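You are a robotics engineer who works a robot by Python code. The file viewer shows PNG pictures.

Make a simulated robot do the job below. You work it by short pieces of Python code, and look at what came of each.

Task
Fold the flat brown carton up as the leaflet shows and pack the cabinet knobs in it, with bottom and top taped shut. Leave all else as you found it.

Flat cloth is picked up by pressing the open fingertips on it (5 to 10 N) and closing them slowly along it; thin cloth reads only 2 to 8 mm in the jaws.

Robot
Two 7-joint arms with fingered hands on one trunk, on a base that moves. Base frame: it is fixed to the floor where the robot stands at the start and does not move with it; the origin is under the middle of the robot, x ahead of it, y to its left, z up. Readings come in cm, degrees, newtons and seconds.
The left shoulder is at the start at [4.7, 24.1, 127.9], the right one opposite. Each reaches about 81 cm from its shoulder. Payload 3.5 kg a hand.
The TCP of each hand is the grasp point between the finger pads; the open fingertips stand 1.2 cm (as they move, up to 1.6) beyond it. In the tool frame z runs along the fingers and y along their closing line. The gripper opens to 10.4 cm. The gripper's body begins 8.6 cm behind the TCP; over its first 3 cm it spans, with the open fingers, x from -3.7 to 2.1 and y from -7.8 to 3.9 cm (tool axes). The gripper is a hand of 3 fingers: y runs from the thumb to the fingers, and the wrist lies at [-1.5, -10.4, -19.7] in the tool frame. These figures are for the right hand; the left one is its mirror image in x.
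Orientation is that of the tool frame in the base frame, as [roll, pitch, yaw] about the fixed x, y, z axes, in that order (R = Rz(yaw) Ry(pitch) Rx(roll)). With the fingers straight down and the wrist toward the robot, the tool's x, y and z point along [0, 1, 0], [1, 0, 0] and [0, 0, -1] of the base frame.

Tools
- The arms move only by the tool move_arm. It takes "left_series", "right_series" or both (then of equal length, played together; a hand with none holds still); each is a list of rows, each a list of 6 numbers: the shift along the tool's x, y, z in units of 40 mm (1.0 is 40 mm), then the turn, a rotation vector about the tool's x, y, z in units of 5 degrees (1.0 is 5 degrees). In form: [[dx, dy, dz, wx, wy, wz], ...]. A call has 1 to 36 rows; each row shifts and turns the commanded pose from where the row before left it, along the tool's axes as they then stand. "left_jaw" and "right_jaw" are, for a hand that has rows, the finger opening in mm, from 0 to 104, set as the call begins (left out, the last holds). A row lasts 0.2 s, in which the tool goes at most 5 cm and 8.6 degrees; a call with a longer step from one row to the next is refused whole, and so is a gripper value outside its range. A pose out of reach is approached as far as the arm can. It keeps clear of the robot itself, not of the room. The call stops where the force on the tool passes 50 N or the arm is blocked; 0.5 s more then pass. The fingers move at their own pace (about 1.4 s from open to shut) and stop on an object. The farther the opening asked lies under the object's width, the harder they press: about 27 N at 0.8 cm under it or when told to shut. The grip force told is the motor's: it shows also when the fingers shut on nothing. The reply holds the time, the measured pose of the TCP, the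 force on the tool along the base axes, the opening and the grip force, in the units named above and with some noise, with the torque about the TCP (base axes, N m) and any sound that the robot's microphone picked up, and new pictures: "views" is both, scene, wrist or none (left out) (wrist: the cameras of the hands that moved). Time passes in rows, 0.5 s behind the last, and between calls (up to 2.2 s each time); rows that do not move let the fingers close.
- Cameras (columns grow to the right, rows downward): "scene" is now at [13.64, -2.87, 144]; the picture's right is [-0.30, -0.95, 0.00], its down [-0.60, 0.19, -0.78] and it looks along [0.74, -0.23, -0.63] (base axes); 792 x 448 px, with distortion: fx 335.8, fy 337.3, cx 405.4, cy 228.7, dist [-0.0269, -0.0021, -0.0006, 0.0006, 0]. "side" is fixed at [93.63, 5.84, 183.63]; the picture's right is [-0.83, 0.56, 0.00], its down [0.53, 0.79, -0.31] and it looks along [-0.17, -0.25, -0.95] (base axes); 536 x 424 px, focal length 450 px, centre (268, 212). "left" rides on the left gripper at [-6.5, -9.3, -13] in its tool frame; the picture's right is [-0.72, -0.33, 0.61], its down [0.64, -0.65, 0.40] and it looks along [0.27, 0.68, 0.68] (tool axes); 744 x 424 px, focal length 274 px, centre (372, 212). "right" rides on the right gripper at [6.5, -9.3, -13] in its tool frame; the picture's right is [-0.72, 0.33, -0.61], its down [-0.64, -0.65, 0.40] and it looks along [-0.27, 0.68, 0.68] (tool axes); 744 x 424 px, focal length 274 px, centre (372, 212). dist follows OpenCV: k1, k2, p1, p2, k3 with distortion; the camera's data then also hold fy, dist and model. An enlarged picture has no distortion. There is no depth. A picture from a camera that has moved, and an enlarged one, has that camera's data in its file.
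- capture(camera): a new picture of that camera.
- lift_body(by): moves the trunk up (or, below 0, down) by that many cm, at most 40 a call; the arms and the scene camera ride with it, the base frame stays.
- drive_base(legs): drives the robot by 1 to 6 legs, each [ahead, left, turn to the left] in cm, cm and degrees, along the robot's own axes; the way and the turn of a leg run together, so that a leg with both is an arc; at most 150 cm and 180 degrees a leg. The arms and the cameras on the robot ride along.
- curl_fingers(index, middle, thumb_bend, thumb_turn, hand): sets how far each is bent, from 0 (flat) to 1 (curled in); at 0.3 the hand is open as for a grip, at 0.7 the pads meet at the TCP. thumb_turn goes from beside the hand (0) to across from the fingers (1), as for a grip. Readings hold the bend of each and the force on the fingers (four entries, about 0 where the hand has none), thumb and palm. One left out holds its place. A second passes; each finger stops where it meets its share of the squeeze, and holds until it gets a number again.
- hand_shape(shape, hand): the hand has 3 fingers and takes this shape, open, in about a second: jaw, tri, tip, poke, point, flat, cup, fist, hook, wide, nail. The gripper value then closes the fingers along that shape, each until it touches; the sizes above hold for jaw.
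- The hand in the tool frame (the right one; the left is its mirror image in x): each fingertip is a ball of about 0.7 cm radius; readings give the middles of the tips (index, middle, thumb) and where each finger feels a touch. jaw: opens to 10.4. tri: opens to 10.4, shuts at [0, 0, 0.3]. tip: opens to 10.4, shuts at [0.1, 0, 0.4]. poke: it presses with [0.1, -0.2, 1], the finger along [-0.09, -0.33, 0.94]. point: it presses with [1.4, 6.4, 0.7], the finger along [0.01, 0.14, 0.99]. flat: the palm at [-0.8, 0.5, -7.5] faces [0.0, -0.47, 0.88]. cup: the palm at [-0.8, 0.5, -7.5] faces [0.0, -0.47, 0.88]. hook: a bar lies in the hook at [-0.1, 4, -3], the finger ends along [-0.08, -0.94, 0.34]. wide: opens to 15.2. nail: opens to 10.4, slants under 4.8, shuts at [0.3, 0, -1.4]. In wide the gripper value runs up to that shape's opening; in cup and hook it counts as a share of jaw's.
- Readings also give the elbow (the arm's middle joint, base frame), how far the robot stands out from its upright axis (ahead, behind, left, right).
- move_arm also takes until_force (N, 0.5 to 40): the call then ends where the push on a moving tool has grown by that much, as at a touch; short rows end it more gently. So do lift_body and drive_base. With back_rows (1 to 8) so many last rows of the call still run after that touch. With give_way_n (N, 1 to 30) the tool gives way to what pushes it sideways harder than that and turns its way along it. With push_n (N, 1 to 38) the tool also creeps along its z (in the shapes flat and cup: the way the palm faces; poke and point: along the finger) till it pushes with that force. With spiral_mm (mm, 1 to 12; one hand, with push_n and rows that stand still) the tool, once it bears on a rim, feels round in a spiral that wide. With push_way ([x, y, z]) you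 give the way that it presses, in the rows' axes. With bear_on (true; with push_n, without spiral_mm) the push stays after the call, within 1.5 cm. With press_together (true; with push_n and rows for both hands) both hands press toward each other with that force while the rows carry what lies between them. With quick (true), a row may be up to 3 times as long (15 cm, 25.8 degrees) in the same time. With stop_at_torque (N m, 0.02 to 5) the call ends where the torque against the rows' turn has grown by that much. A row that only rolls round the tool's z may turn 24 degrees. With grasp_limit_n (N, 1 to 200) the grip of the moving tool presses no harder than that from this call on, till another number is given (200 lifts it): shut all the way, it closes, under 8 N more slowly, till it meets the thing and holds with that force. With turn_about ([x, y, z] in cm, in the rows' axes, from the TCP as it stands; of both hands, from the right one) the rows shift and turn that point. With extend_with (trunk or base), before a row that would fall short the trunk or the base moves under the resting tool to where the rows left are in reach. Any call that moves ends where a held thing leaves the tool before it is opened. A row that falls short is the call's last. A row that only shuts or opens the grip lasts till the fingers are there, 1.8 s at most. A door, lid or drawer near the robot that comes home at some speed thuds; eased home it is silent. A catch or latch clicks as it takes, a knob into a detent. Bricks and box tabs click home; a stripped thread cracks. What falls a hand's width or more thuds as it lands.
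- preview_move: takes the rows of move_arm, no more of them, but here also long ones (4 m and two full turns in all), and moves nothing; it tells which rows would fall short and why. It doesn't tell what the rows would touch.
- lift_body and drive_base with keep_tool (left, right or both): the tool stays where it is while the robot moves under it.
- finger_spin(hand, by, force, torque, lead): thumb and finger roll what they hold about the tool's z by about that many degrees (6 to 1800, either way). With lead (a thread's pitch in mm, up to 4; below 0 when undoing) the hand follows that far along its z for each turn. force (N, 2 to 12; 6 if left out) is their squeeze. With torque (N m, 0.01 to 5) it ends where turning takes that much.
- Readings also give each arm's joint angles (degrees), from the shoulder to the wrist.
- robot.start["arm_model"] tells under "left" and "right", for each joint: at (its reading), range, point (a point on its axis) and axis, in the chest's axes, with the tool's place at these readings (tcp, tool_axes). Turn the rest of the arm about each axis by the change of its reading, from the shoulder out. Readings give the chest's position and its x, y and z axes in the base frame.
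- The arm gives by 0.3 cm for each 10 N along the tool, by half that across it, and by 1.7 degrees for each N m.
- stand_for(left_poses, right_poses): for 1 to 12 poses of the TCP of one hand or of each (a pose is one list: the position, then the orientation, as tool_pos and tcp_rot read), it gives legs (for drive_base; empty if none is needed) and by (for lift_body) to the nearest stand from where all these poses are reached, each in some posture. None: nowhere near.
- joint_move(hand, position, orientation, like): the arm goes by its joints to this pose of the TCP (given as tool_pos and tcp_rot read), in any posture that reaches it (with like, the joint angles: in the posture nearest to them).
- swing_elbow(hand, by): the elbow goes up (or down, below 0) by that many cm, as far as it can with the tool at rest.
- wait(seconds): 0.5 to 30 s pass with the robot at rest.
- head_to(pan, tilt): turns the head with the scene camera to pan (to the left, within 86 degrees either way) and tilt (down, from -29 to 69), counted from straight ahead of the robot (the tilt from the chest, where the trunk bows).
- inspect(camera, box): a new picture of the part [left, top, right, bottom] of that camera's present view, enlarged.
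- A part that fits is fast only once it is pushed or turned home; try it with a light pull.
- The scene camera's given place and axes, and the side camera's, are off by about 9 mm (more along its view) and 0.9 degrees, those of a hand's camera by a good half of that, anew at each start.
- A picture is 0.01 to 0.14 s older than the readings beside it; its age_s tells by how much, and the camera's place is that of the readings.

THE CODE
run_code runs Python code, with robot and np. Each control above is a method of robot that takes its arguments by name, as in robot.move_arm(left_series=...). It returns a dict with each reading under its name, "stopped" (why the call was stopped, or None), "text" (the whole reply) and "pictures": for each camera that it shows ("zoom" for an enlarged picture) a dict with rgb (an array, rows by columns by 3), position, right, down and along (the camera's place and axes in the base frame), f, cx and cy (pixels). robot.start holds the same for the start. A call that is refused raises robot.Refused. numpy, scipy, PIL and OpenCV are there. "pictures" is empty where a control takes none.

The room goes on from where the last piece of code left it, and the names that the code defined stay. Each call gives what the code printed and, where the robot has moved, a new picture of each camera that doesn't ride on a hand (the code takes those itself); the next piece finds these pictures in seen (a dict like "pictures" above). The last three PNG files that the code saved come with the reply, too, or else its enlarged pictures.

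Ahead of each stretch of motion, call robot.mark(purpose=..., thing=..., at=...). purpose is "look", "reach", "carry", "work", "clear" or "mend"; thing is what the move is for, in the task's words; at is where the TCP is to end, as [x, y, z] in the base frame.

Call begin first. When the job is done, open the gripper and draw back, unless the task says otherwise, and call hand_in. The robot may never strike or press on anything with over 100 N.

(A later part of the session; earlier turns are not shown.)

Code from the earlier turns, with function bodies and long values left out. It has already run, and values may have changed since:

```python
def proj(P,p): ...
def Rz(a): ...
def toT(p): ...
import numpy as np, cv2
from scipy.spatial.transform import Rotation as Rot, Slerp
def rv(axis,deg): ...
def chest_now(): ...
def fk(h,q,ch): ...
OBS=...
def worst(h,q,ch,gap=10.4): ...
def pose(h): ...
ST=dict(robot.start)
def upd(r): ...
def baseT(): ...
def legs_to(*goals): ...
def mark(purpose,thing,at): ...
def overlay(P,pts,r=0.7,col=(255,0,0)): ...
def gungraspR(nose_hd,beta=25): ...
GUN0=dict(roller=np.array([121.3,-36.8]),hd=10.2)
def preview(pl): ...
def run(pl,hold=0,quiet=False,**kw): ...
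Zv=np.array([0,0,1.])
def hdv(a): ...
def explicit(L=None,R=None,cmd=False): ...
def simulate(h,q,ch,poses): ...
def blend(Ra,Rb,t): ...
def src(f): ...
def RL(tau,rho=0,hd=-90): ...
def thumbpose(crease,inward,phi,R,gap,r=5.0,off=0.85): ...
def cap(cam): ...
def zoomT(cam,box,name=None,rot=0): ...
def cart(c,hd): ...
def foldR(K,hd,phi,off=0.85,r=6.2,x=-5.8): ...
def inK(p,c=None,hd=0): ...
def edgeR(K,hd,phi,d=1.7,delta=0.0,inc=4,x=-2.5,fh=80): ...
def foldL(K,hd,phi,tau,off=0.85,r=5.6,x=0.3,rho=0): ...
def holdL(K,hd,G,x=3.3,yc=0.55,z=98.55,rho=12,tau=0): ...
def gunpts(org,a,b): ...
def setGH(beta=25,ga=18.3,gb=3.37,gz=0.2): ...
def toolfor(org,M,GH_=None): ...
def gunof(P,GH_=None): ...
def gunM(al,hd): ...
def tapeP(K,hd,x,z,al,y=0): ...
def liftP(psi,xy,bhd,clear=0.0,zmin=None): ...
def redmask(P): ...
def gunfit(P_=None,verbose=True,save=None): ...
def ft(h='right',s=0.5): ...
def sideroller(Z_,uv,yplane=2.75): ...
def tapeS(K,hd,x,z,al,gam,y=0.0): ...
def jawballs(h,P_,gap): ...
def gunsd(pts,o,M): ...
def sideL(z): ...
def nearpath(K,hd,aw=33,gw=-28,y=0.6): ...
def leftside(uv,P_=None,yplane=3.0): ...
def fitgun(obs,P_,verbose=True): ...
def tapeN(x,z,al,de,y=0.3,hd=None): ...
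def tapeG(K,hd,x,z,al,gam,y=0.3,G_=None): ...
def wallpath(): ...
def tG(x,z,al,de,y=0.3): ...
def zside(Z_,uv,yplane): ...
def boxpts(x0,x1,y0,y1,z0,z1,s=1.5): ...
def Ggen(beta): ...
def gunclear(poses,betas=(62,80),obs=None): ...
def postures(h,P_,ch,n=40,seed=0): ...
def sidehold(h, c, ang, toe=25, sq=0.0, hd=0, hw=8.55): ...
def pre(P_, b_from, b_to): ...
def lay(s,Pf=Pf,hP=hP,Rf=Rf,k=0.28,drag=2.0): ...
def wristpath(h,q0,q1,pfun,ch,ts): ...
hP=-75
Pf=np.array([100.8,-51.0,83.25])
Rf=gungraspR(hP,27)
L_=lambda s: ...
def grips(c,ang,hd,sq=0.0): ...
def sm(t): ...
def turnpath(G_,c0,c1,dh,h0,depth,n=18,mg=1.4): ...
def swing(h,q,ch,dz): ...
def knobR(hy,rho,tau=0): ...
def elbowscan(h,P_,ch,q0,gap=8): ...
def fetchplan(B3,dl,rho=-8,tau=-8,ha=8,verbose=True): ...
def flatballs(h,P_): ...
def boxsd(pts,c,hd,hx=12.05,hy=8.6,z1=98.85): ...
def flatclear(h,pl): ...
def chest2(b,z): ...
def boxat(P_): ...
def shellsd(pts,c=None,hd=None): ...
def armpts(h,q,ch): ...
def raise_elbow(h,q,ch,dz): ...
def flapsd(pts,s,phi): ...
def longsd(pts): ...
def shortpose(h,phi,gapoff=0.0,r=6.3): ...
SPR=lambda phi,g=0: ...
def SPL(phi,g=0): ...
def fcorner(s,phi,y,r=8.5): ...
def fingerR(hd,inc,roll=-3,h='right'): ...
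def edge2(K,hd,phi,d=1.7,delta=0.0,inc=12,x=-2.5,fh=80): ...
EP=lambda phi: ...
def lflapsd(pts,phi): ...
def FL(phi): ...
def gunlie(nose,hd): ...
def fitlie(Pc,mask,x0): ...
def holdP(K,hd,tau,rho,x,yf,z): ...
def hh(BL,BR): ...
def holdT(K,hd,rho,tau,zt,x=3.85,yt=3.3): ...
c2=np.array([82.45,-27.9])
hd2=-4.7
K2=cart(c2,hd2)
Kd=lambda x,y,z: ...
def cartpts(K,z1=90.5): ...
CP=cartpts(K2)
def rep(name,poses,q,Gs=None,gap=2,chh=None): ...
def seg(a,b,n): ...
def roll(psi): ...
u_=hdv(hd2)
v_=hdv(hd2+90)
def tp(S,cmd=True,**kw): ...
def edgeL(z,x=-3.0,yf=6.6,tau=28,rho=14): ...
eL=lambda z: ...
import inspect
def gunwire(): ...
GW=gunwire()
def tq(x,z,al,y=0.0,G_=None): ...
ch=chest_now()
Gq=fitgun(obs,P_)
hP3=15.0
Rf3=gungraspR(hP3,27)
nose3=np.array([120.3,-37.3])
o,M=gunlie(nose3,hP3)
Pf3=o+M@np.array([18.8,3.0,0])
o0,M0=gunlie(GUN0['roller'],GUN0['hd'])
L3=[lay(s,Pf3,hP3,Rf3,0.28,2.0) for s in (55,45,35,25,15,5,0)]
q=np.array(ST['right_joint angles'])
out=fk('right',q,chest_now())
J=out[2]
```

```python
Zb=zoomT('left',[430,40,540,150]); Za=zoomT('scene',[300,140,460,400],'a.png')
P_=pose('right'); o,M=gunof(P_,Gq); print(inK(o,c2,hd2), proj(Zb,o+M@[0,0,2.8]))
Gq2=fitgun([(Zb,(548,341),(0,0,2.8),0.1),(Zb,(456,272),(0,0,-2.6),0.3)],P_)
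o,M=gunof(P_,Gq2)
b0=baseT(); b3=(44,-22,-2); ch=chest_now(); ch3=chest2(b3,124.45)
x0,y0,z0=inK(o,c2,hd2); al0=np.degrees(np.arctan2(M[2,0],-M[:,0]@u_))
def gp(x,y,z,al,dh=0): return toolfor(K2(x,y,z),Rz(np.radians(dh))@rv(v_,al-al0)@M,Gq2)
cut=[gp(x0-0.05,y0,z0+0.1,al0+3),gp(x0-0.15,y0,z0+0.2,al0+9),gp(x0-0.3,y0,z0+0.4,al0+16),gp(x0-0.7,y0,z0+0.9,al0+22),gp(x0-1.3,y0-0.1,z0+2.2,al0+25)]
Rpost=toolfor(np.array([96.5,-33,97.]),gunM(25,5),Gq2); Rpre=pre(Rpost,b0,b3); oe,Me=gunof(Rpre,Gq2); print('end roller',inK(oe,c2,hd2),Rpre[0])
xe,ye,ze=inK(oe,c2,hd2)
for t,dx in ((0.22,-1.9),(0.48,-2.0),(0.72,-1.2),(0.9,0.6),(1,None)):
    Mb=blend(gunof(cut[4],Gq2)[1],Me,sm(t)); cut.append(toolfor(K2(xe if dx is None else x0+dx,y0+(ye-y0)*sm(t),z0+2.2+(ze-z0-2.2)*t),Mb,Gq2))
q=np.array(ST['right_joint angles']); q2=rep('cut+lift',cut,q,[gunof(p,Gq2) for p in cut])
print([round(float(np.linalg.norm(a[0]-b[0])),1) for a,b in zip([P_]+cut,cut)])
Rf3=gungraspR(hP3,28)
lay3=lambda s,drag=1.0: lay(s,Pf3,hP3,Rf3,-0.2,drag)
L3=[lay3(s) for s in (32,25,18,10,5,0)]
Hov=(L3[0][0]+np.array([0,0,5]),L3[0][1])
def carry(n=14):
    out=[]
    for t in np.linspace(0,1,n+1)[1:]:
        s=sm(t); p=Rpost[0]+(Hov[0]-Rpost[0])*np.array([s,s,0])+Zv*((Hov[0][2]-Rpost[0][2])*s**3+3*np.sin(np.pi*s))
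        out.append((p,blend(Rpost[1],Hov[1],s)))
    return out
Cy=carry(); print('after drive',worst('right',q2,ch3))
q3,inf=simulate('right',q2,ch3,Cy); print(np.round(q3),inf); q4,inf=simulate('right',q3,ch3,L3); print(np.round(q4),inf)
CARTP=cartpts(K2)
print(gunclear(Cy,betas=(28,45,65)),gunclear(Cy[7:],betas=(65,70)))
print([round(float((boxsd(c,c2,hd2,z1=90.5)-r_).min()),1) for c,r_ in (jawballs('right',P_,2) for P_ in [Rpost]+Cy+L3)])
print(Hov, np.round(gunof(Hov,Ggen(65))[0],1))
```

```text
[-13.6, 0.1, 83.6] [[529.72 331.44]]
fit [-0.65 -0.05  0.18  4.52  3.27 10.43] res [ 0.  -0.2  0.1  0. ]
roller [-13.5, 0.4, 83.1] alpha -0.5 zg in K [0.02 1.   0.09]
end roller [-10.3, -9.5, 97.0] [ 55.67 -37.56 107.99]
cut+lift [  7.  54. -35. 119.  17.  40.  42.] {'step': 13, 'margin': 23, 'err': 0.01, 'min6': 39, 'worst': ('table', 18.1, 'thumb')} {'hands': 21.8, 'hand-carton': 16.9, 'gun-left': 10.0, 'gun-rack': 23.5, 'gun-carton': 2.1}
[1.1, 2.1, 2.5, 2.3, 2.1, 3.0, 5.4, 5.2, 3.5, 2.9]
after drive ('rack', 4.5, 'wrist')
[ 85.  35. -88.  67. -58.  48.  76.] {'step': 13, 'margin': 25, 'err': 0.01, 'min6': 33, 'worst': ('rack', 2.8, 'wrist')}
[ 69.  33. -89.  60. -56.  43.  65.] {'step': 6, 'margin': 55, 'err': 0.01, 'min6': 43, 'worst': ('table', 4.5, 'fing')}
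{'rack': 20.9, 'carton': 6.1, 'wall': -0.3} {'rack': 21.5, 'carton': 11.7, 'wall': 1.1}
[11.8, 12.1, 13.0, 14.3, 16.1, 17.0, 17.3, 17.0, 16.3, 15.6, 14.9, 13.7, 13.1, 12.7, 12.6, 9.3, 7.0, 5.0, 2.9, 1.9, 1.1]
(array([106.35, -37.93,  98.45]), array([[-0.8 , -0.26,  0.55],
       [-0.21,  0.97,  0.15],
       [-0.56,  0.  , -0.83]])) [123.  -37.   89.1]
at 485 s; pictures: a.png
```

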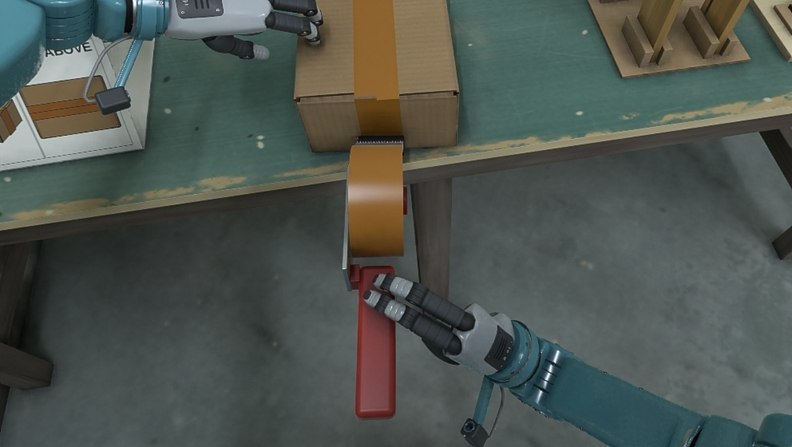

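```python
Rpost=toolfor(np.array([96.5,-27.5,98.5]),gunM(25,2),Gq2); Rpre=pre(Rpost,b0,b3); oe,Me=gunof(Rpre,Gq2); xe,ye,ze=inK(oe,c2,hd2); print(xe,ye,ze,Rpre[0])
cut=cut[:5]
for t,dx in ((0.2,-1.9),(0.44,-2.0),(0.68,-1.4),(0.88,0.4),(1,None)):
    Mb=blend(gunof(cut[4],Gq2)[1],Me,sm(t)); cut.append(toolfor(K2(xe if dx is None else x0+dx,y0+(ye-y0)*sm(t),z0+2.2+(ze-z0-2.2)*t),Mb,Gq2))
# left hand
Lp,LR=pose('left'); Lpost=(np.array([80.,-4,106]),Rz(np.radians(b3[2]-b0[2]))@LR); Lpre=pre(Lpost,b0,b3)
ts=np.linspace(0,1,10)[1:]
Lw=[(Lp,LR)]*4+[(Lp+(Lpre[0]-Lp)*np.array([sm(t)**1.3,sm(t),0])+Zv*(Lpre[0][2]-Lp[2])*np.sin(sm(t)*np.pi/2),LR) for t in ts]
Rw=cut+[cut[-1]]*3
# spread the right hand's rise over the same rows
idx=np.r_[0,1,2,3,4,4+5*np.array([0.14,0.3,0.46,0.62,0.77,0.89,0.97,1.0])]
def at(L_,s):
    i=min(int(s),len(L_)-2); t=s-i; return (L_[i][0]+(L_[i+1][0]-L_[i][0])*t,blend(L_[i][1],L_[i+1][1],t))
Rw=[at(cut,s) for s in idx]
ql=np.array(ST['left_joint angles']); ql2,inf=simulate('left',ql,ch,Lw); print('left',np.round(ql2),inf)
q2,inf=simulate('right',q,ch,Rw); print('right',np.round(q2),inf)
print('hands',[round(hh(jawballs('left',a,6.5),jawballs('right',b,2)),1) for a,b in zip(Lw,Rw)])
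print('gun-left',[round(float((gunsd(jawballs('left',a,6.5)[0],*gunof(b,Gq2))-jawballs('left',a,6.5)[1]).min()),1) for a,b in zip(Lw,Rw)])
print('gun-carton',[round(float(gunsd(CP,*gunof(b,Gq2)).min()),1) for b in Rw])
for t in (0.3,0.6,0.8,1):
    cc=chest2(np.array(b0)+(np.array(b3)-np.array(b0))*t,124.45); print(t,worst('left',ql2,cc),worst('right',q2,cc))
Rf3=gungraspR(hP3,23)
def lay3(s):
    p,R=lay(s,Pf3,hP3,Rf3,-0.28,0.0); return (p-hdv(hP3)*2*sm(min(s/14,1)),R)
L3=[lay3(s) for s in (33,25,18,10,5,0)]
Hov=(np.array([102.5,-38.5,100.]),L3[0][1])
def carry(n=14):
    out=[]
    for t in np.linspace(0,1,n+1)[1:]:
        s=sm(t); p=Rpost[0]+(Hov[0]-Rpost[0])*np.array([s,s**2,0])+Zv*((Hov[0][2]-Rpost[0][2])*s**3+2*np.sin(np.pi*s))
        out.append((p,blend(Rpost[1],Hov[1],s)))
    return out
Cy=carry()
q3,inf=simulate('right',q2,ch3,Cy); print(np.round(q3),inf); q4,inf=simulate('right',q3,ch3,L3); print(np.round(q4),inf)
print(gunclear(Cy,betas=(28,45,65)),gunclear(L3[:1],betas=(65,70)))
BLp=jawballs('left',Lpost,6.5)
print('gun-left',min(float((gunsd(BLp[0],*gunof(p,Ggen(b)))-BLp[1]).min()) for p in Cy for b in (28,45,65)))
print([round(float((boxsd(c,c2,hd2,z1=90.5)-r_).min()),1) for c,r_ in (jawballs('right',P_,4.8) for P_ in [Rpost]+Cy+L3)])
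print([round(float(np.linalg.norm(a[0]-b[0])),1) for a,b in zip(Lw,Lw[1:])])
print(preview(explicit(Lw,Rw)))
```

```text
-10.7 -4.0 98.5 [ 55.64 -31.24 109.49]
left [ 51.  89. -57. 134. 131. -33. -81.] {'step': 14, 'margin': 10, 'err': 0.01, 'min6': 33, 'worst': ('leaf', 5.6, 'wrist')}
right [  8.  43. -38. 124.  16.  25.  35.] {'step': 13, 'margin': 19, 'err': 0.01, 'min6': 25, 'worst': ('table', 18.1, 'thumb')}
hands [25.2, 24.2, 22.8, 21.9, 21.6, 21.2, 19.9, 18.3, 17.1, 16.3, 16.3, 17.3, 17.8]
gun-left [10.6, 10.6, 10.5, 10.0, 9.8, 9.4, 8.8, 8.6, 10.2, 12.6, 14.5, 15.8, 16.4]
gun-carton [4.8, 4.5, 4.1, 3.7, 3.1, 2.7, 2.2, 2.3, 3.4, 4.8, 5.8, 6.5, 6.7]
0.3 ('leaf', 23.7, 'thumb') ('table', 19.7, 'wrist')
0.6 ('leaf', 17.2, 'thumb') ('rack', 16.0, 'wrist')
0.8 ('leaf', 12.8, 'thumb') ('rack', 13.1, 'wrist')
1 ('leaf', 8.4, 'thumb') ('rack', 11.2, 'wrist')
[ 102.   39. -114.   80.  -39.   37.   73.] {'step': 17, 'margin': 19, 'err': 0.01, 'min6': 18, 'worst': ('rack', 8.0, 'fore')}
[  80.   28. -110.   54.  -34.   43.   59.] {'step': 11, 'margin': 35, 'err': 0.0, 'min6': 37, 'worst': ('table', 4.7, 'fing')}
{'rack': 20.3, 'carton': 7.6, 'wall': 3.5} {'rack': 20.5, 'carton': 6.9, 'wall': 3.5}
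gun-left 11.616725516145891
[10.2, 10.7, 11.5, 12.5, 13.9, 15.6, 16.7, 16.5, 15.9, 14.9, 14.1, 13.2, 11.7, 10.9, 10.7, 7.7, 5.2, 3.1, 1.8, 1.8, 1.7]
[0.0, 0.0, 0.0, 1.0, 2.8, 4.3, 5.2, 5.5, 5.2, 4.4, 3.1, 1.2]
every row is in reach
left fingertips at the last pose, as now bent (base frame): [[41.2, -37.0, 106.1], [42.7, -37.7, 106.7], [45.3, -32.1, 104.0]]
right fingertips at the last pose, as now bent (base frame): [[32.5, -54.9, 111.4], [33.3, -56.3, 110.9], [32.0, -54.9, 108.2]]
None
at 485 s; pictures: scene, side
```

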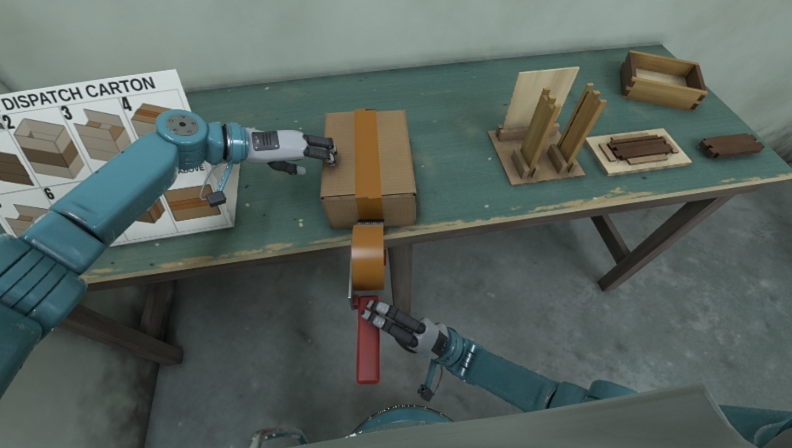

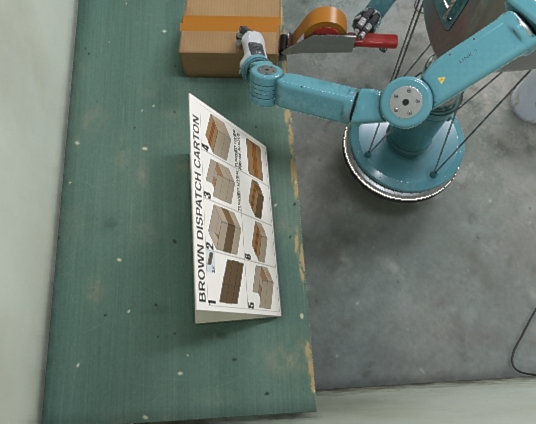

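```python
mark('work','tape gun',cut[4][0])
r=run(explicit(None,cut[:5]))
Zb=zoomT('left',[400,0,600,200],'b.png'); Za=zoomT('scene',[300,140,460,400],'a.png')
```

```text
t 486.6 stopped: None base [ 18.9 -25.6  -1.9] chest z 124.45
right p [ 52.16 -24.98  96.28] z [ 0.58  0.81 -0.06] y [ 0.22 -0.09  0.97] F [-1.7  0.  -3.9] M [0.04 0.4  0.02] gap 1.93 grip 26.8
   q [ -4.  22. -44. 100.   7.  45.  17.] elbow [ 20.  -59.2  95. ] ff [16.4, 7.0, 0.0, 0.1, 27.4, 0.0] ('table', 22.2, 'thumb')
  > right joints allow a turn about the tool's z of: [40.0, -130.0]
  > stops so far: 1, the hardest at 54 N
  > left_touch: [[-0.99, 3.54, 1.22], -, -]
  > right_touch: [[0.42, 1.56, 0.29], [-1.04, 1.33, 0.27], [-0.34, -0.82, 0.27]]
at 487 s; pictures: scene, side, b.png, a.png
```

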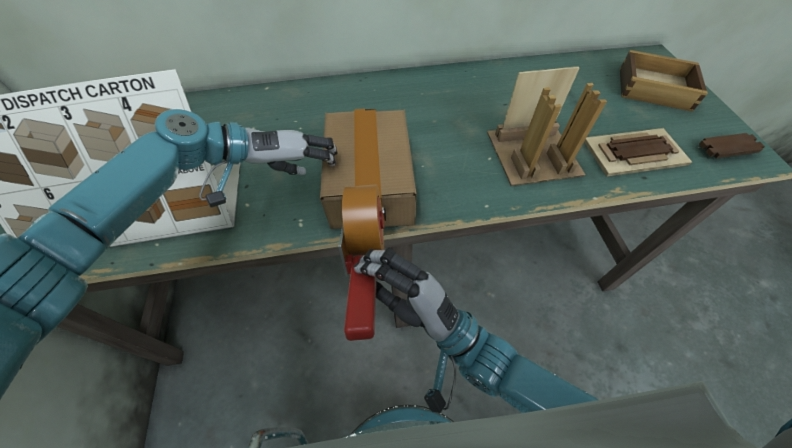

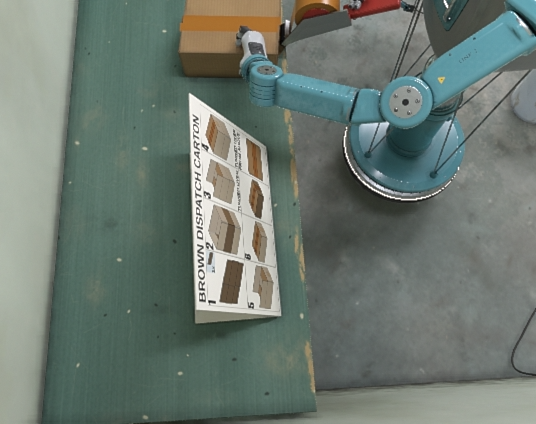

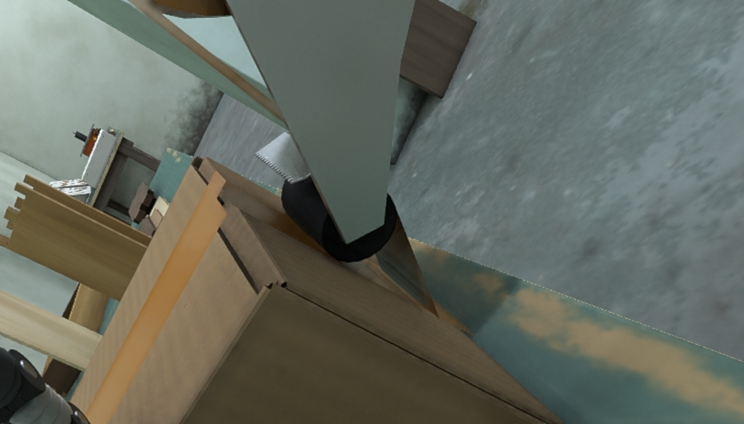

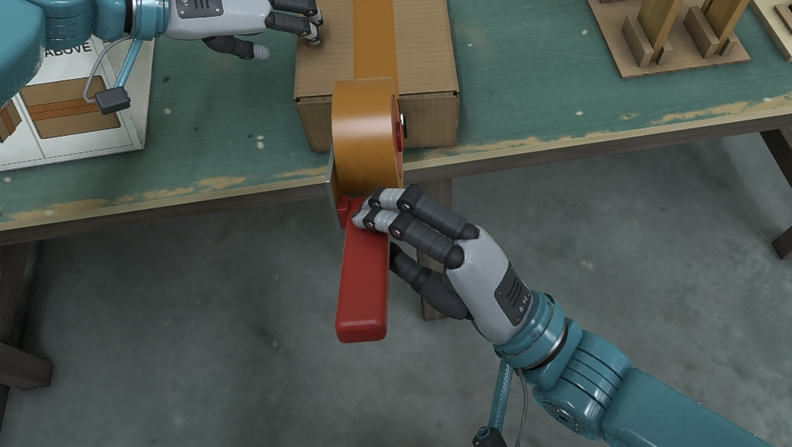

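```python
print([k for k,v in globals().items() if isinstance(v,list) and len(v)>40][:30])
Zb2=zoomT('left',[450,50,560,160],'b.png'); Zc=zoomT('side',[255,0,405,60],'c.png')
P_=pose('right')
Gq3=fitgun([(Zb,(359,227),(0,0,2.8),0.1),(Za,(360,333),(28.9,3.4,0.3),0.3),(Za,(404,127),(10.2,5.95,-2.8),0.3)],P_)
o,M=gunof(P_,Gq3)
overlay(Zb2,o+GW@M.T,0.03,(0,255,0)).resize((1488,848)).save('b.png'); overlay(Za,o+GW@M.T,0.04,(0,255,0)).resize((1584,894)).save('a.png'); overlay(Zc,o+GW@M.T,0.04,(0,255,0)).resize((1072,848)).save('c.png')
```

```text
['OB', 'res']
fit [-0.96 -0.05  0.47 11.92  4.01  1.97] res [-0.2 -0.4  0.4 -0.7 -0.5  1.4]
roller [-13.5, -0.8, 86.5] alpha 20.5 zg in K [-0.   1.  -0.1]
at 487 s; pictures: b.png, a.png, c.png
```

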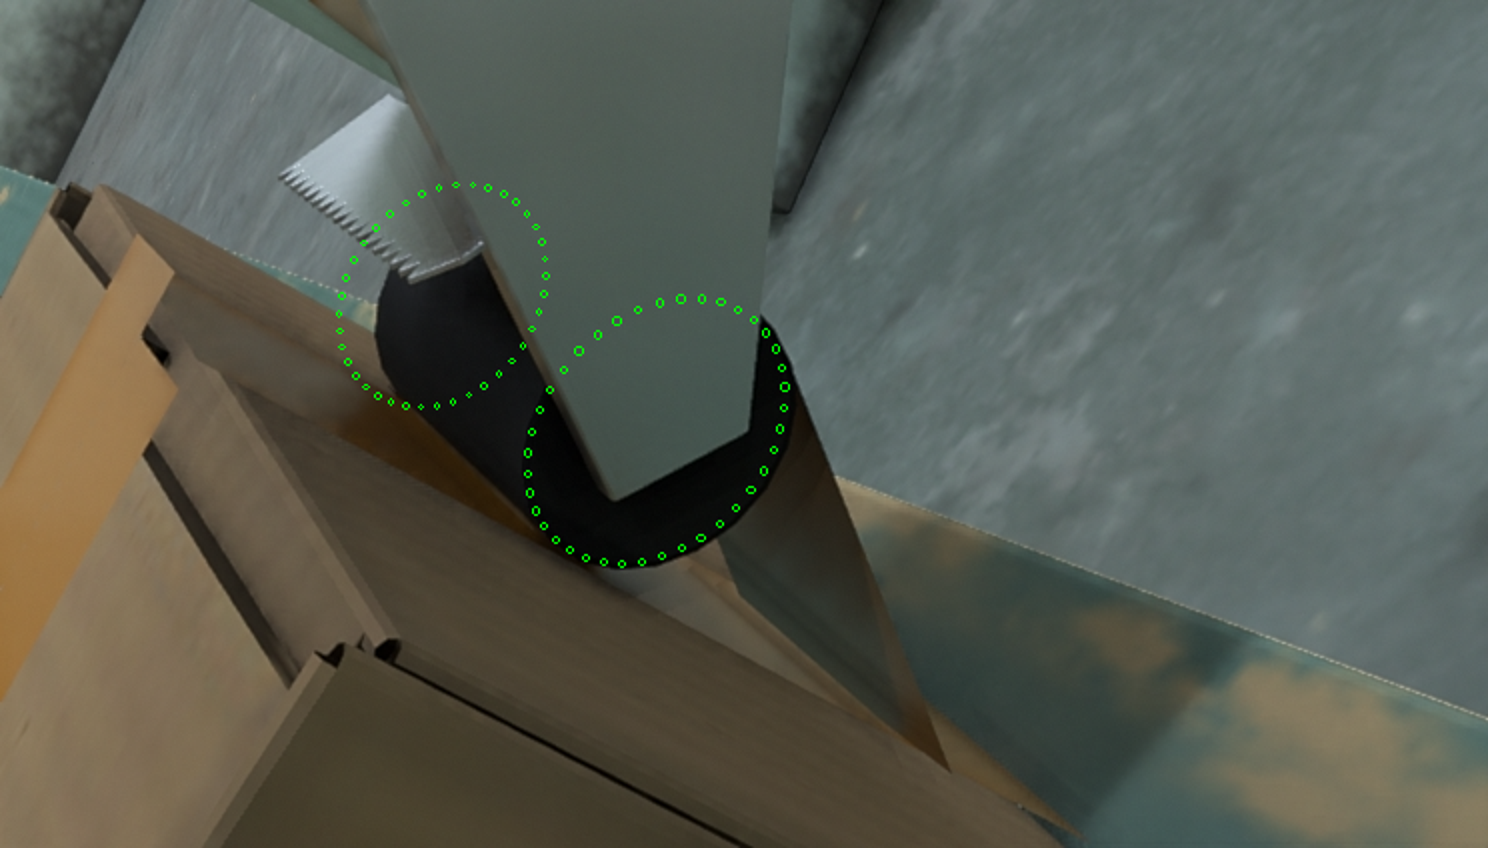

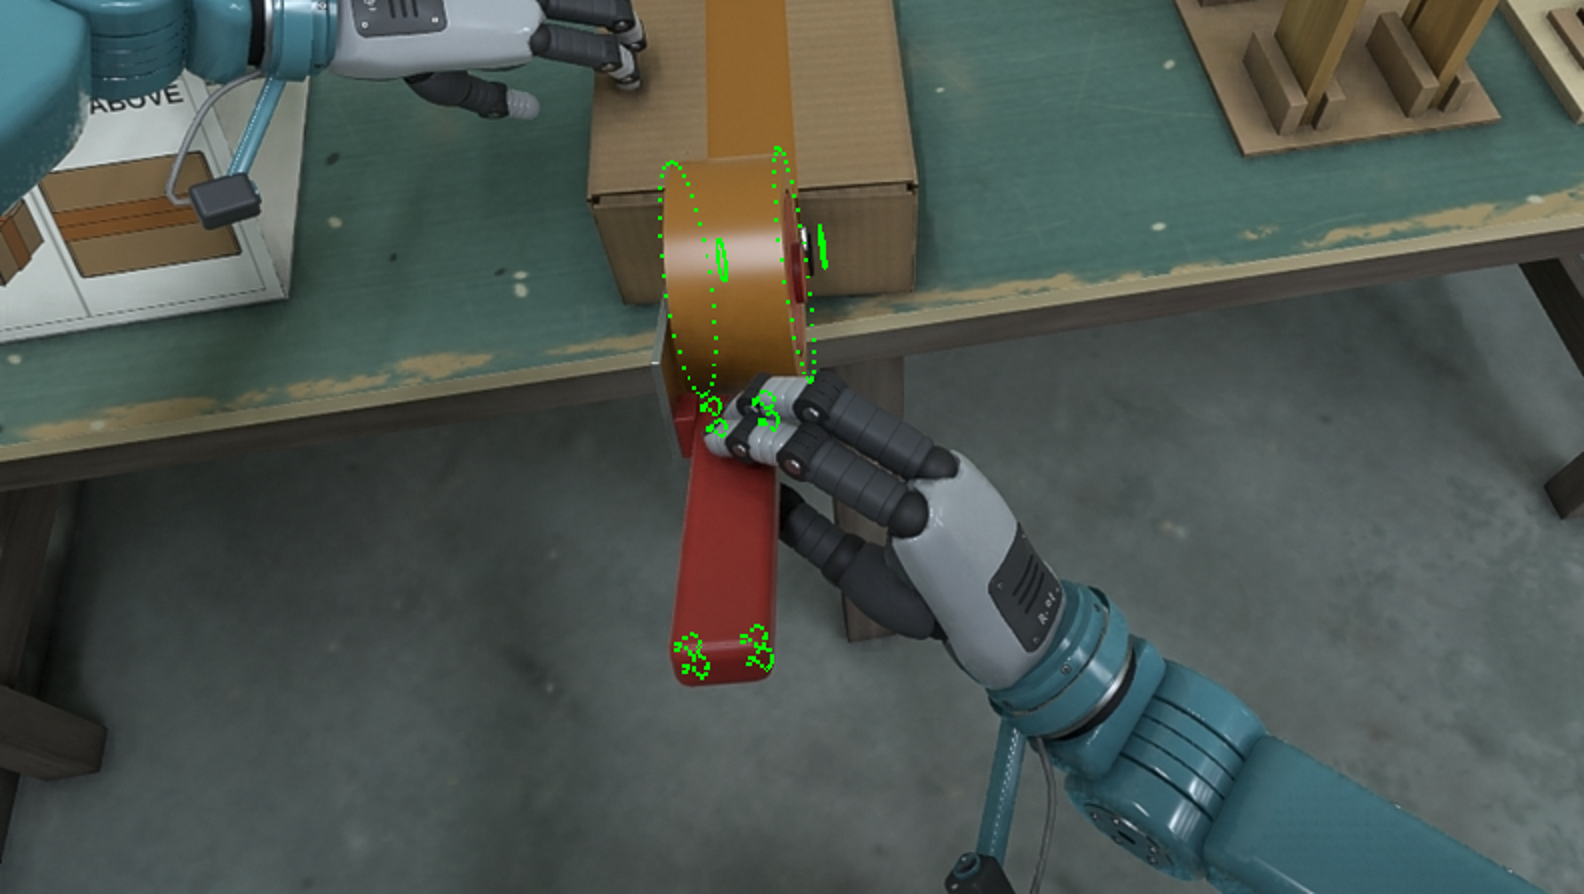

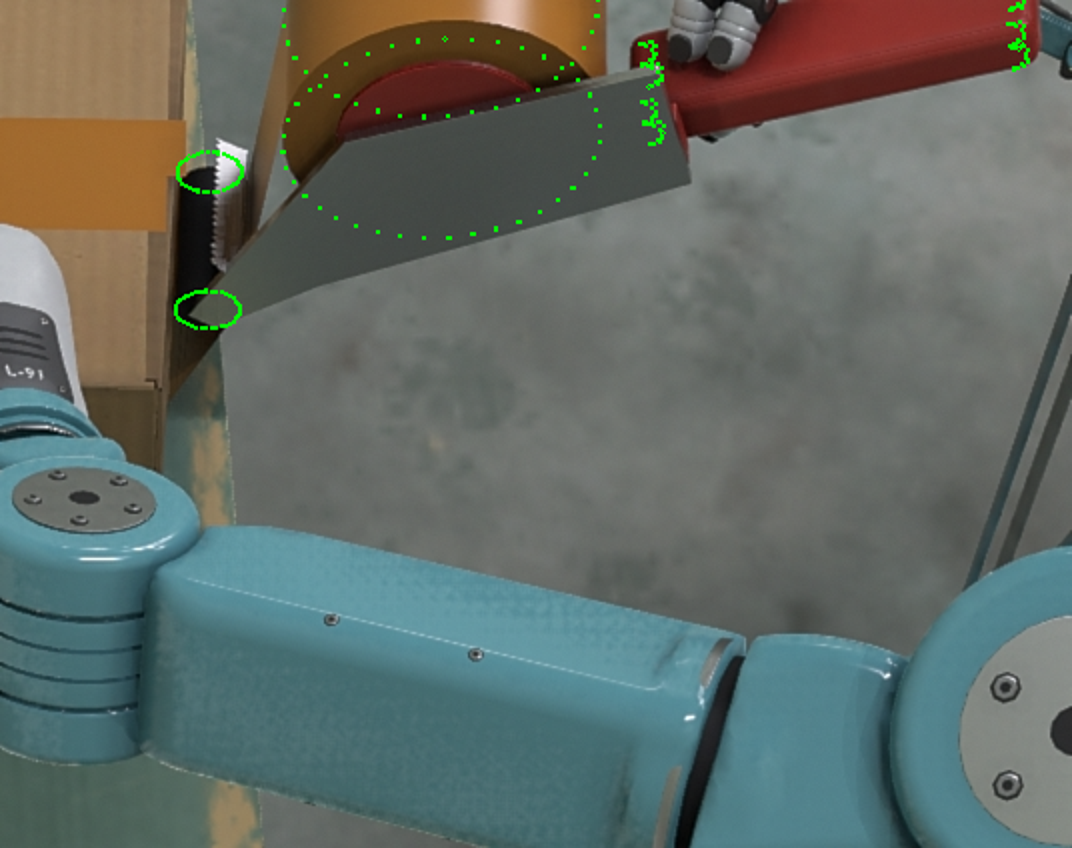

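```python
o,M=gunof(pose('right'),Gq3); x0,y0,z0=inK(o,c2,hd2)
Pp=[toolfor(K2(x0+dx,y0+dy,z0+dz),M,Gq3) for dx,dy,dz in ((-0.5,0,0.6),(-1.1,-0.1,1.8),(-1.5,-0.3,3.4),(-1.6,-0.6,5.0),(-1.4,-1.0,6.6),(-1.0,-1.4,8.2))]
q=np.array(ST['right_joint angles']); rep('up',Pp,q,[gunof(p,Gq3) for p in Pp])
mark('carry','tape gun',Pp[-1][0])
r=run(explicit(None,Pp),until_force=6)
Zb=zoomT('left',[300,0,600,200],'b.png'); Za=zoomT('scene',[300,140,460,400],'a.png')
```

```text
up [ -9.  27. -40. 121.   9.  30.  16.] {'step': 4, 'margin': 23, 'err': 0.01, 'min6': 30, 'worst': ('table', 22.1, 'thumb')} {'hands': 22.2, 'hand-carton': 18.1, 'gun-left': 8.6, 'gun-rack': 31.5, 'gun-carton': 1.7}
t 490.6 stopped: None base [ 18.9 -25.6  -1.9] chest z 124.46
right p [ 50.93 -26.27 104.28] z [ 0.58  0.81 -0.05] y [ 0.22 -0.09  0.97] F [-1.   0.5 -3.7] M [0.01 0.31 0.  ] gap 1.97 grip 27.3
   q [ -9.  26. -41. 120.   9.  31.  16.] elbow [ 18.2 -61.5  96.7] ff [17.1, 5.7, 0.0, 0.0, 26.6, 0.0] ('table', 27.3, 'wrist')
  > right joints allow a turn about the tool's z of: [10.0, -150.0]
  > heard: snap
  > stops so far: 1, the hardest at 54 N
  > left_touch: [[-0.89, 3.5, 1.16], -, -]
  > right_touch: [[0.48, 1.54, 0.27], [-1.0, 1.25, 0.2], [-0.19, -0.89, 0.34]]
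at 491 s; pictures: scene, side, b.png, a.png
```

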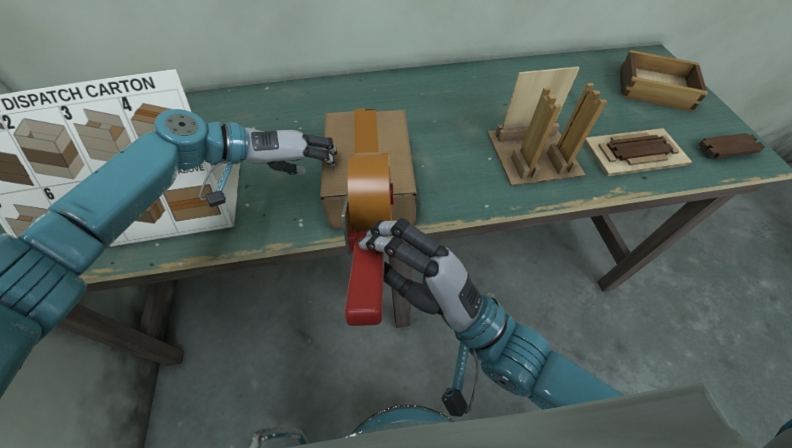

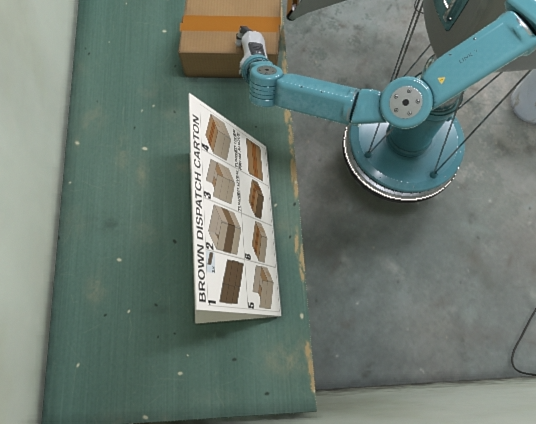

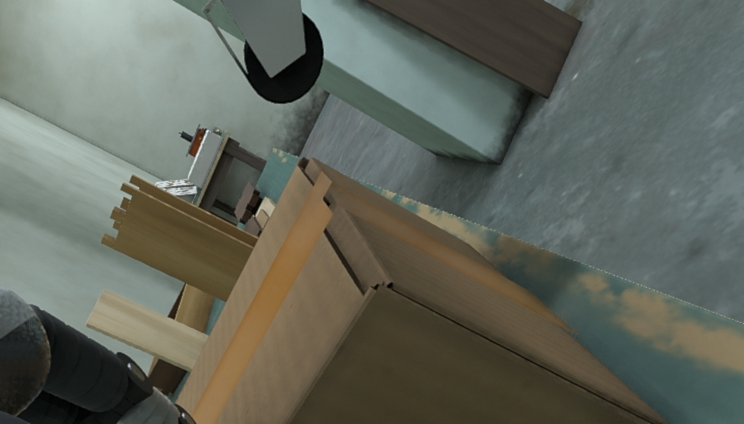

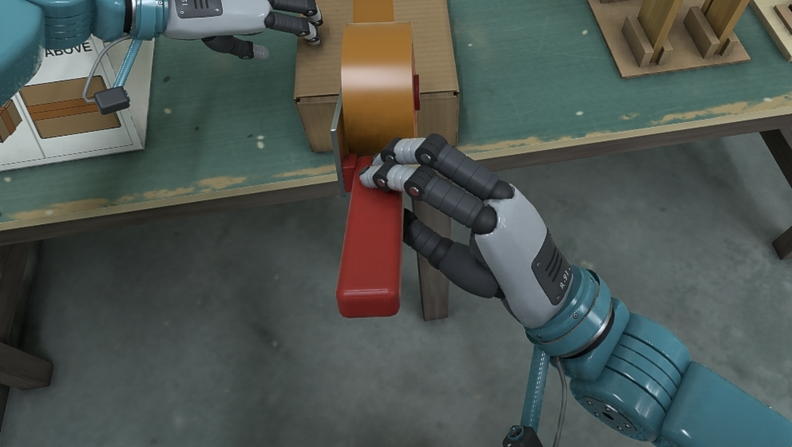

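```python
P_=pose('right')
Gq4=fitgun([(Zb,(284,59),(0,0,2.8),0.1),(Za,(368,304),(28.9,3.4,0.3),0.3),(Za,(419,92),(10.2,5.95,-2.8),0.3)],P_)
q=np.array(ST['right_joint angles']); ql=np.array(ST['left_joint angles']); ch=chest_now(); b0=baseT()
Lp,LR=pose('left')
for rx,rz,al in ((99,98.5,20),(102,98.5,20),(102,99.5,14),(104,99.5,14)):
    Rpost=toolfor(np.array([rx,-28,rz]),gunM(al,2),Gq4); Rpre=pre(Rpost,b0,b3)
    Lpost=(np.array([84.,-6.5,109]),Rz(np.radians(b3[2]-b0[2]))@LR); Lpre=pre(Lpost,b0,b3)
    ts=np.linspace(0,1,11)[1:]
    Lw=[(Lp+(Lpre[0]-Lp)*np.array([sm(t)**1.3,sm(t),0])+Zv*(Lpre[0][2]-Lp[2])*np.sin(sm(t)*np.pi/2),LR) for t in ts]
    Rw=[(P_[0]+(Rpre[0]-P_[0])*np.array([sm(t)**1.5,sm(t),0])+Zv*(Rpre[0][2]-P_[0][2])*np.sin(sm(t)*np.pi/2),blend(P_[1],Rpre[1],sm(t))) for t in ts]
    q2,inf=simulate('right',q,ch,Rw); Cy=carry(); q3,inf3=simulate('right',q2,ch3,Cy); q4,inf4=simulate('right',q3,ch3,L3)
    print(rx,rz,al,Rpost[0].round(1),np.round(q2),inf,worst('right',q2,ch3)); print('    ',np.round(q3),inf3); print('    ',np.round(q4),inf4)
ql2,inf=simulate('left',ql,ch,Lw); print('left',np.round(ql2),inf,worst('left',ql2,ch3),[round(float(np.linalg.norm(a[0]-b[0])),1) for a,b in zip(Lw,Lw[1:])])
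```

```text
fit [-0.76 -0.09  0.4   7.19  2.85  7.27] res [-0.  -0.3  0.   0.   0.3 -0.2]
roller [-15.2, -1.8, 93.8] alpha 22.8 zg in K [0.05 1.   0.01]
99 98.5 20 [ 82.1 -28.4 108.2] [  9.  40. -39. 116.  15.  35.  34.] {'step': 3, 'margin': 21, 'err': 0.0, 'min6': 30, 'worst': ('table', 21.4, 'wrist')} ('rack', 10.3, 'fore')
     [  98.   41. -107.   80.  -46.   40.   77.] {'step': 15, 'margin': 27, 'err': 0.01, 'min6': 24, 'worst': ('rack', 6.0, 'fore')}
     [  78.   29. -104.   54.  -41.   44.   62.] {'step': 11, 'margin': 41, 'err': 0.0, 'min6': 39, 'worst': ('table', 4.7, 'fing')}
102 98.5 20 [ 85.1 -28.4 108.2] [ 15.  38. -41. 111.  15.  35.  37.] {'step': 4, 'margin': 22, 'err': 0.01, 'min6': 30, 'worst': ('table', 19.2, 'wrist')} ('rack', 8.6, 'fore')
     [  98.   41. -107.   80.  -46.   40.   78.] {'step': 13, 'margin': 32, 'err': 0.01, 'min6': 26, 'worst': ('rack', 5.1, 'fore')}
     [  77.   29. -104.   54.  -41.   45.   62.] {'step': 11, 'margin': 41, 'err': 0.0, 'min6': 39, 'worst': ('table', 4.7, 'fing')}
102 99.5 14 [ 84.2 -28.4 107.4] [ 15.  37. -41. 107.  11.  43.  35.] {'step': 4, 'margin': 23, 'err': 0.01, 'min6': 31, 'worst': ('table', 17.9, 'wrist')} ('rack', 8.7, 'fore')
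     [  95.   41. -103.   80.  -50.   42.   80.] {'step': 13, 'margin': 35, 'err': 0.01, 'min6': 29, 'worst': ('rack', 4.4, 'fore')}
     [  76.   29. -100.   54.  -45.   46.   64.] {'step': 11, 'margin': 45, 'err': 0.0, 'min6': 40, 'worst': ('table', 4.7, 'fing')}
104 99.5 14 [ 86.2 -28.4 107.4] [ 18.  36. -42. 103.  11.  43.  37.] {'step': 4, 'margin': 24, 'err': 0.01, 'min6': 31, 'worst': ('table', 16.5, 'wrist')} ('rack', 7.6, 'fore')
     [  95.   41. -103.   80.  -50.   41.   80.] {'step': 12, 'margin': 39, 'err': 0.01, 'min6': 31, 'worst': ('rack', 4.0, 'fore')}
     [  76.   29. -100.   54.  -45.   46.   64.] {'step': 11, 'margin': 45, 'err': 0.0, 'min6': 40, 'worst': ('table', 4.7, 'fing')}
left [ 63.  78. -58. 128. 121. -39. -65.] {'step': 11, 'margin': 16, 'err': 0.01, 'min6': 39, 'worst': ('leaf', 6.2, 'wrist')} ('leaf', 6.8, 'thumb') [2.4, 3.7, 4.5, 4.7, 4.5, 3.9, 3.1, 2.1, 0.8]
at 491 s; pictures: none, as the robot has not moved
```

```python
b3=(44,-20,-2); ch3=chest2(b3,124.45)
Rpost=toolfor(np.array([100,-26.5,101.]),gunM(18,2),Gq4); Rpre=pre(Rpost,b0,b3)
Lpost=(np.array([84.,-5.5,110]),Rz(np.radians(b3[2]-b0[2]))@LR); Lpre=pre(Lpost,b0,b3)
ts=np.linspace(0,1,11)[1:]
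Lw=[(Lp+(Lpre[0]-Lp)*np.array([sm(t)**1.3,sm(t),0])+Zv*(Lpre[0][2]-Lp[2])*np.sin(sm(t)*np.pi/2),LR) for t in ts]
Rw=[(P_[0]+(Rpre[0]-P_[0])*np.array([sm(t)**1.5,sm(t),0])+Zv*(Rpre[0][2]-P_[0][2])*np.sin(sm(t)*np.pi/2),blend(P_[1],Rpre[1],sm(t))) for t in ts]
q2,inf=simulate('right',q,ch,Rw); Cy=carry(); q3,inf3=simulate('right',q2,ch3,Cy); q4,inf4=simulate('right',q3,ch3,L3)
print(np.round(q2),inf,worst('right',q2,ch3)); print('    ',np.round(q3),inf3); print('    ',np.round(q4),inf4)
ql2,inf=simulate('left',ql,ch,Lw); print('left',np.round(ql2),inf,worst('left',ql2,ch3))
hm=min(hh(jawballs('left',a,7),jawballs('right',b,2)) for a,b in zip(Lw,Rw)); gm=min(float((gunsd(jawballs('left',a,7)[0],*gunof(b,Gq4))-jawballs('left',a,7)[1]).min()) for a,b in zip(Lw,Rw))
st=max(float(np.linalg.norm(a[0]-b[0])) for a,b in zip(Lw,Lw[1:])); print(hm,gm,st)
assert hm>8 and gm>5 and st<4.98 and inf3['err']<0.05 and inf4['err']<0.05
mark('carry','tape gun',Rpre[0])
r=run(explicit(Lw,Rw),left_jaw=75)
Za=zoomT('scene',[280,80,460,300],'a.png')
```

```text
[ 12.  41. -38. 117.  15.  34.  35.] {'step': 3, 'margin': 20, 'err': 0.0, 'min6': 29, 'worst': ('table', 21.7, 'wrist')} ('rack', 10.9, 'fore')
     [  96.   43. -103.   79.  -48.   43.   76.] {'step': 15, 'margin': 26, 'err': 0.01, 'min6': 25, 'worst': ('rack', 7.4, 'fore')}
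     [  76.   30. -101.   53.  -42.   47.   61.] {'step': 11, 'margin': 44, 'err': 0.0, 'min6': 41, 'worst': ('table', 4.7, 'fing')}
left [ 66.  76. -59. 129. 118. -39. -60.] {'step': 11, 'margin': 15, 'err': 0.01, 'min6': 39, 'worst': ('leaf', 6.2, 'wrist')} ('leaf', 7.2, 'thumb')
14.26175227366452 7.710966858174804 4.811378831581459
t 493.7 stopped: None base [ 18.9 -25.6  -1.9] chest z 124.46
left p [ 59.04 -11.45 109.32] z [ 0.35 -0.36 -0.86] y [-0.08 -0.93  0.36] F [ 0.1  0.3 -0.2] M [ 0.01 -0.01  0.03] gap 7.38 grip 0.0
   q [ 66.  75. -59. 129. 115. -40. -57.] elbow [ 35.8  26.5 120.5] ff [0.0, 0.0, 0.0, 0.0, 0.0, 0.0] ('leaf', 29.9, 'thumb')
right p [ 57.89 -32.35 110.17] z [ 0.45  0.9  -0.01] y [ 0.14 -0.06  0.99] F [ 1.   0.8 -4.8] M [-0.01  0.31  0.01] gap 1.96 grip 26.8
   q [ 12.  40. -38. 117.  15.  34.  35.] elbow [ 27.8 -67.9 100.3] ff [17.5, 5.5, 0.0, 0.0, 26.9, 0.1] ('table', 21.7, 'wrist')
  > left joints allow a turn about the tool's z of: [180.0, -20.0]
  > right joints allow a turn about the tool's z of: [70.0, -190.0]
  > stops so far: 1, the hardest at 54 N
  > right_touch: [[0.52, 1.48, 0.28], [-1.08, 1.18, 0.22], [-0.23, -0.88, 0.26]]
at 494 s; pictures: scene, side, a.png
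```

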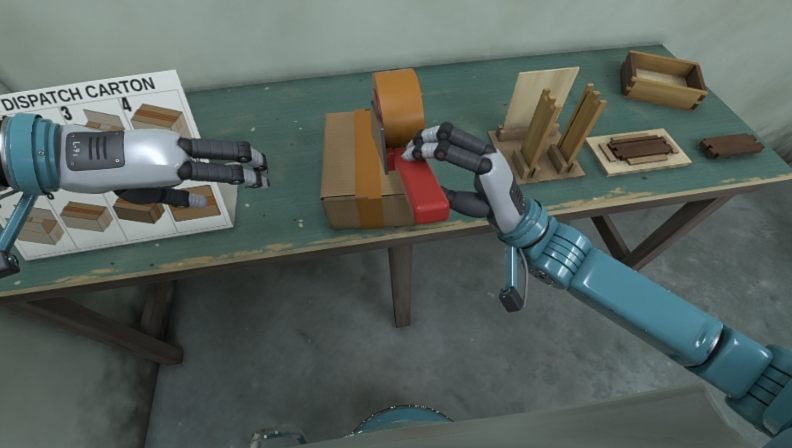

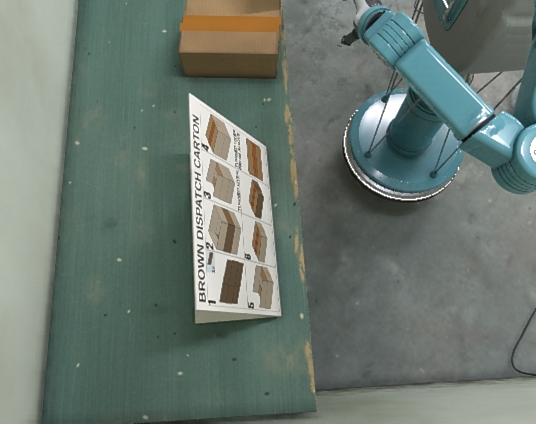

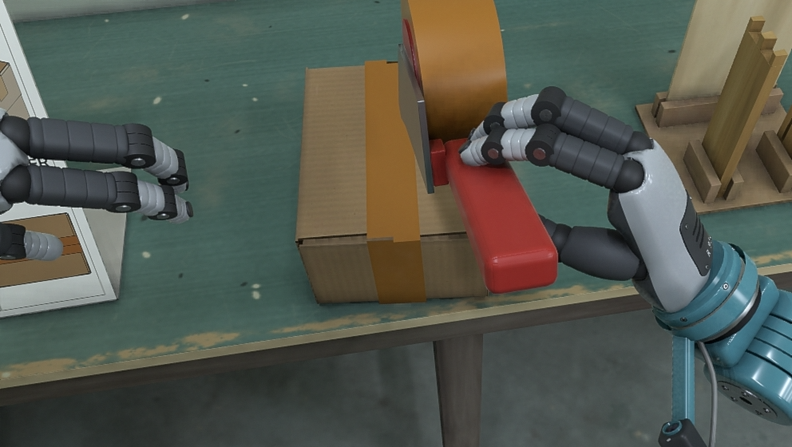

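```python
q=np.array(ST['right_joint angles']); ql=np.array(ST['left_joint angles'])
P_=pose('right')
for t in (0.5,0.75,1):
    bb=np.array(b0)+(np.array(b3)-np.array(b0))*t; Pq=pre(P_,bb,b0); c,r_=jawballs('right',Pq,2)
    print(t,worst('left',ql,chest2(bb,124.45)),worst('right',q,chest2(bb,124.45)),round(float((boxsd(c,c2,hd2,z1=90.5)-r_).min()),1),round(float(gunsd(CARTP,*gunof(Pq,Gq4)).min()),1))
lg=legs_to(b3); print(lg)
mark('carry','tape gun',Rpost[0])
r=robot.drive_base(legs=lg); upd(r); print(r['stopped'],baseT(),pose('right')[0],pose('left')[0])
```

```text
0.5 ('leaf', 18.0, 'thumb') ('table', 14.9, 'wrist') 12.0 9.3
0.75 ('leaf', 12.4, 'thumb') ('rack', 12.9, 'wrist') 9.2 9.3
1 ('leaf', 6.9, 'thumb') ('rack', 11.0, 'fore') 7.8 10.6
[[24.9, 6.4, -0.1]]
None [ 43.94 -20.08  -1.95] [ 82.9  -26.73 110.24] [ 84.1   -5.82 109.25]
at 496 s; pictures: scene, side
```

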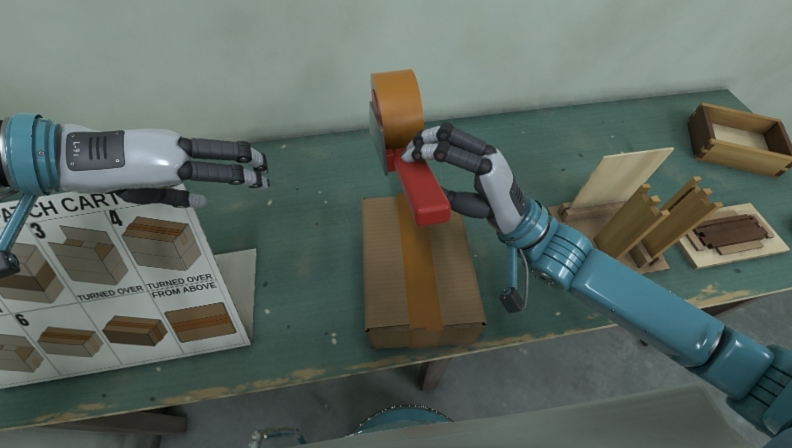

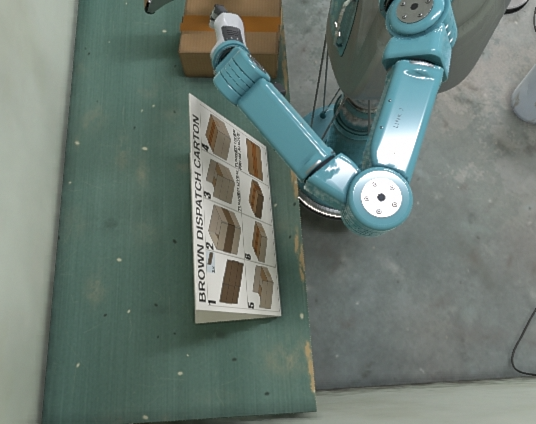

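```python
ch=chest_now(); q=np.array(ST['right_joint angles']); P_=pose('right')
Hov=(np.array([104.5,-38.3,102.5]),gungraspR(hP3,17))
N=20; Cy=[]
for t in np.linspace(0,1,N+1)[1:]:
    s=sm(t); sr=sm(min(t/0.88,1))
    Cy.append((P_[0]+(Hov[0]-P_[0])*np.array([s,s**2,0])+Zv*((Hov[0][2]-P_[0][2])*s**3+1.0*np.sin(np.pi*s)),blend(P_[1],Hov[1],sr)))
q3,inf3=simulate('right',q,ch,Cy); print(np.round(q3),inf3); q4,inf4=simulate('right',q3,ch,[(Hov[0]+(L3[0][0]-Hov[0])*t,blend(Hov[1],L3[0][1],t)) for t in (.3,.6,1)]+L3); print(np.round(q4),inf4)
print(gunclear(Cy,betas=(28,45,65)),gunclear(Cy[:15],betas=(28,45)),gunclear(Cy[8:],betas=(65,70)))
BLp=jawballs('left',pose('left'),7.5)
gm=min(float((gunsd(BLp[0],*gunof(p,Ggen(b)))-BLp[1]).min()) for p in Cy for b in (28,45,65)); print('gun-left',gm)
rot=max(np.degrees(Rot.from_matrix(a[1].T@b[1]).magnitude()) for a,b in zip(Cy,Cy[1:])); print(rot)
print('lowest',min(gunof(p,Ggen(70))[0][2] for p in Cy))
assert inf3['err']<0.05 and inf3['worst'][1]>4 and gm>5 and rot<8.6
mark('carry','tape gun',Hov[0])
r=run(explicit(None,Cy),hold=1)
Pr=cap('right'); pts=np.array([K2(12.0,y,z) for y in (-8.5,-2.4,2.4,8.5) for z in (90,85,80.1)])
print(proj(Pr,pts).round()); overlay(Pr,pts,0.1).resize((1488,848)).save('a.png')
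```

```text
[  99.   28. -105.   52.  -41.   66.   79.] {'step': 13, 'margin': 26, 'err': 0.01, 'min6': 26, 'worst': ('rack', 7.3, 'fore')}
[  77.   30. -102.   53.  -41.   47.   60.] {'step': 9, 'margin': 43, 'err': 0.01, 'min6': 41, 'worst': ('table', 4.7, 'fing')}
{'rack': 20.9, 'carton': 9.2, 'wall': 1.5} {'rack': 25.2, 'carton': 13.3, 'wall': 4.7} {'rack': 23.6, 'carton': 7.7, 'wall': 5.9}
gun-left 8.048200560917643
8.187474682612285
lowest 87.60601541574131
t 500.4 stopped: None base [ 44.  -20.1  -1.9] chest z 124.43
right p [104.54 -38.54 102.35] z [ 0.29  0.08 -0.96] y [-0.26  0.97 -0.  ] F [-0.4  0.6 -3.7] M [-0.12  0.18  0.  ] gap 1.89 grip 27.2
   q [  98.   28. -103.   52.  -42.   66.   80.] elbow [ 76.3 -57.  125.1] ff [15.8, 6.4, 0.1, 0.0, 21.5, 1.4] ('rack', 16.6, 'cam')
  > right joints allow a turn about the tool's z of: [60.0, -20.0]
  > stops so far: 1, the hardest at 54 N
  > right_touch: [[0.72, 1.25, 0.16], [-1.17, 1.22, 0.32], [0.11, -0.99, 0.3]]
[[188. 159.]
 [164. 177.]
 [146. 190.]
 [254. 145.]
 [227. 161.]
 [206. 174.]
 [290. 137.]
 [264. 152.]
 [242. 164.]
 [325. 130.]
 [299. 143.]
 [277. 155.]]
at 500 s; pictures: scene, side, a.png
```

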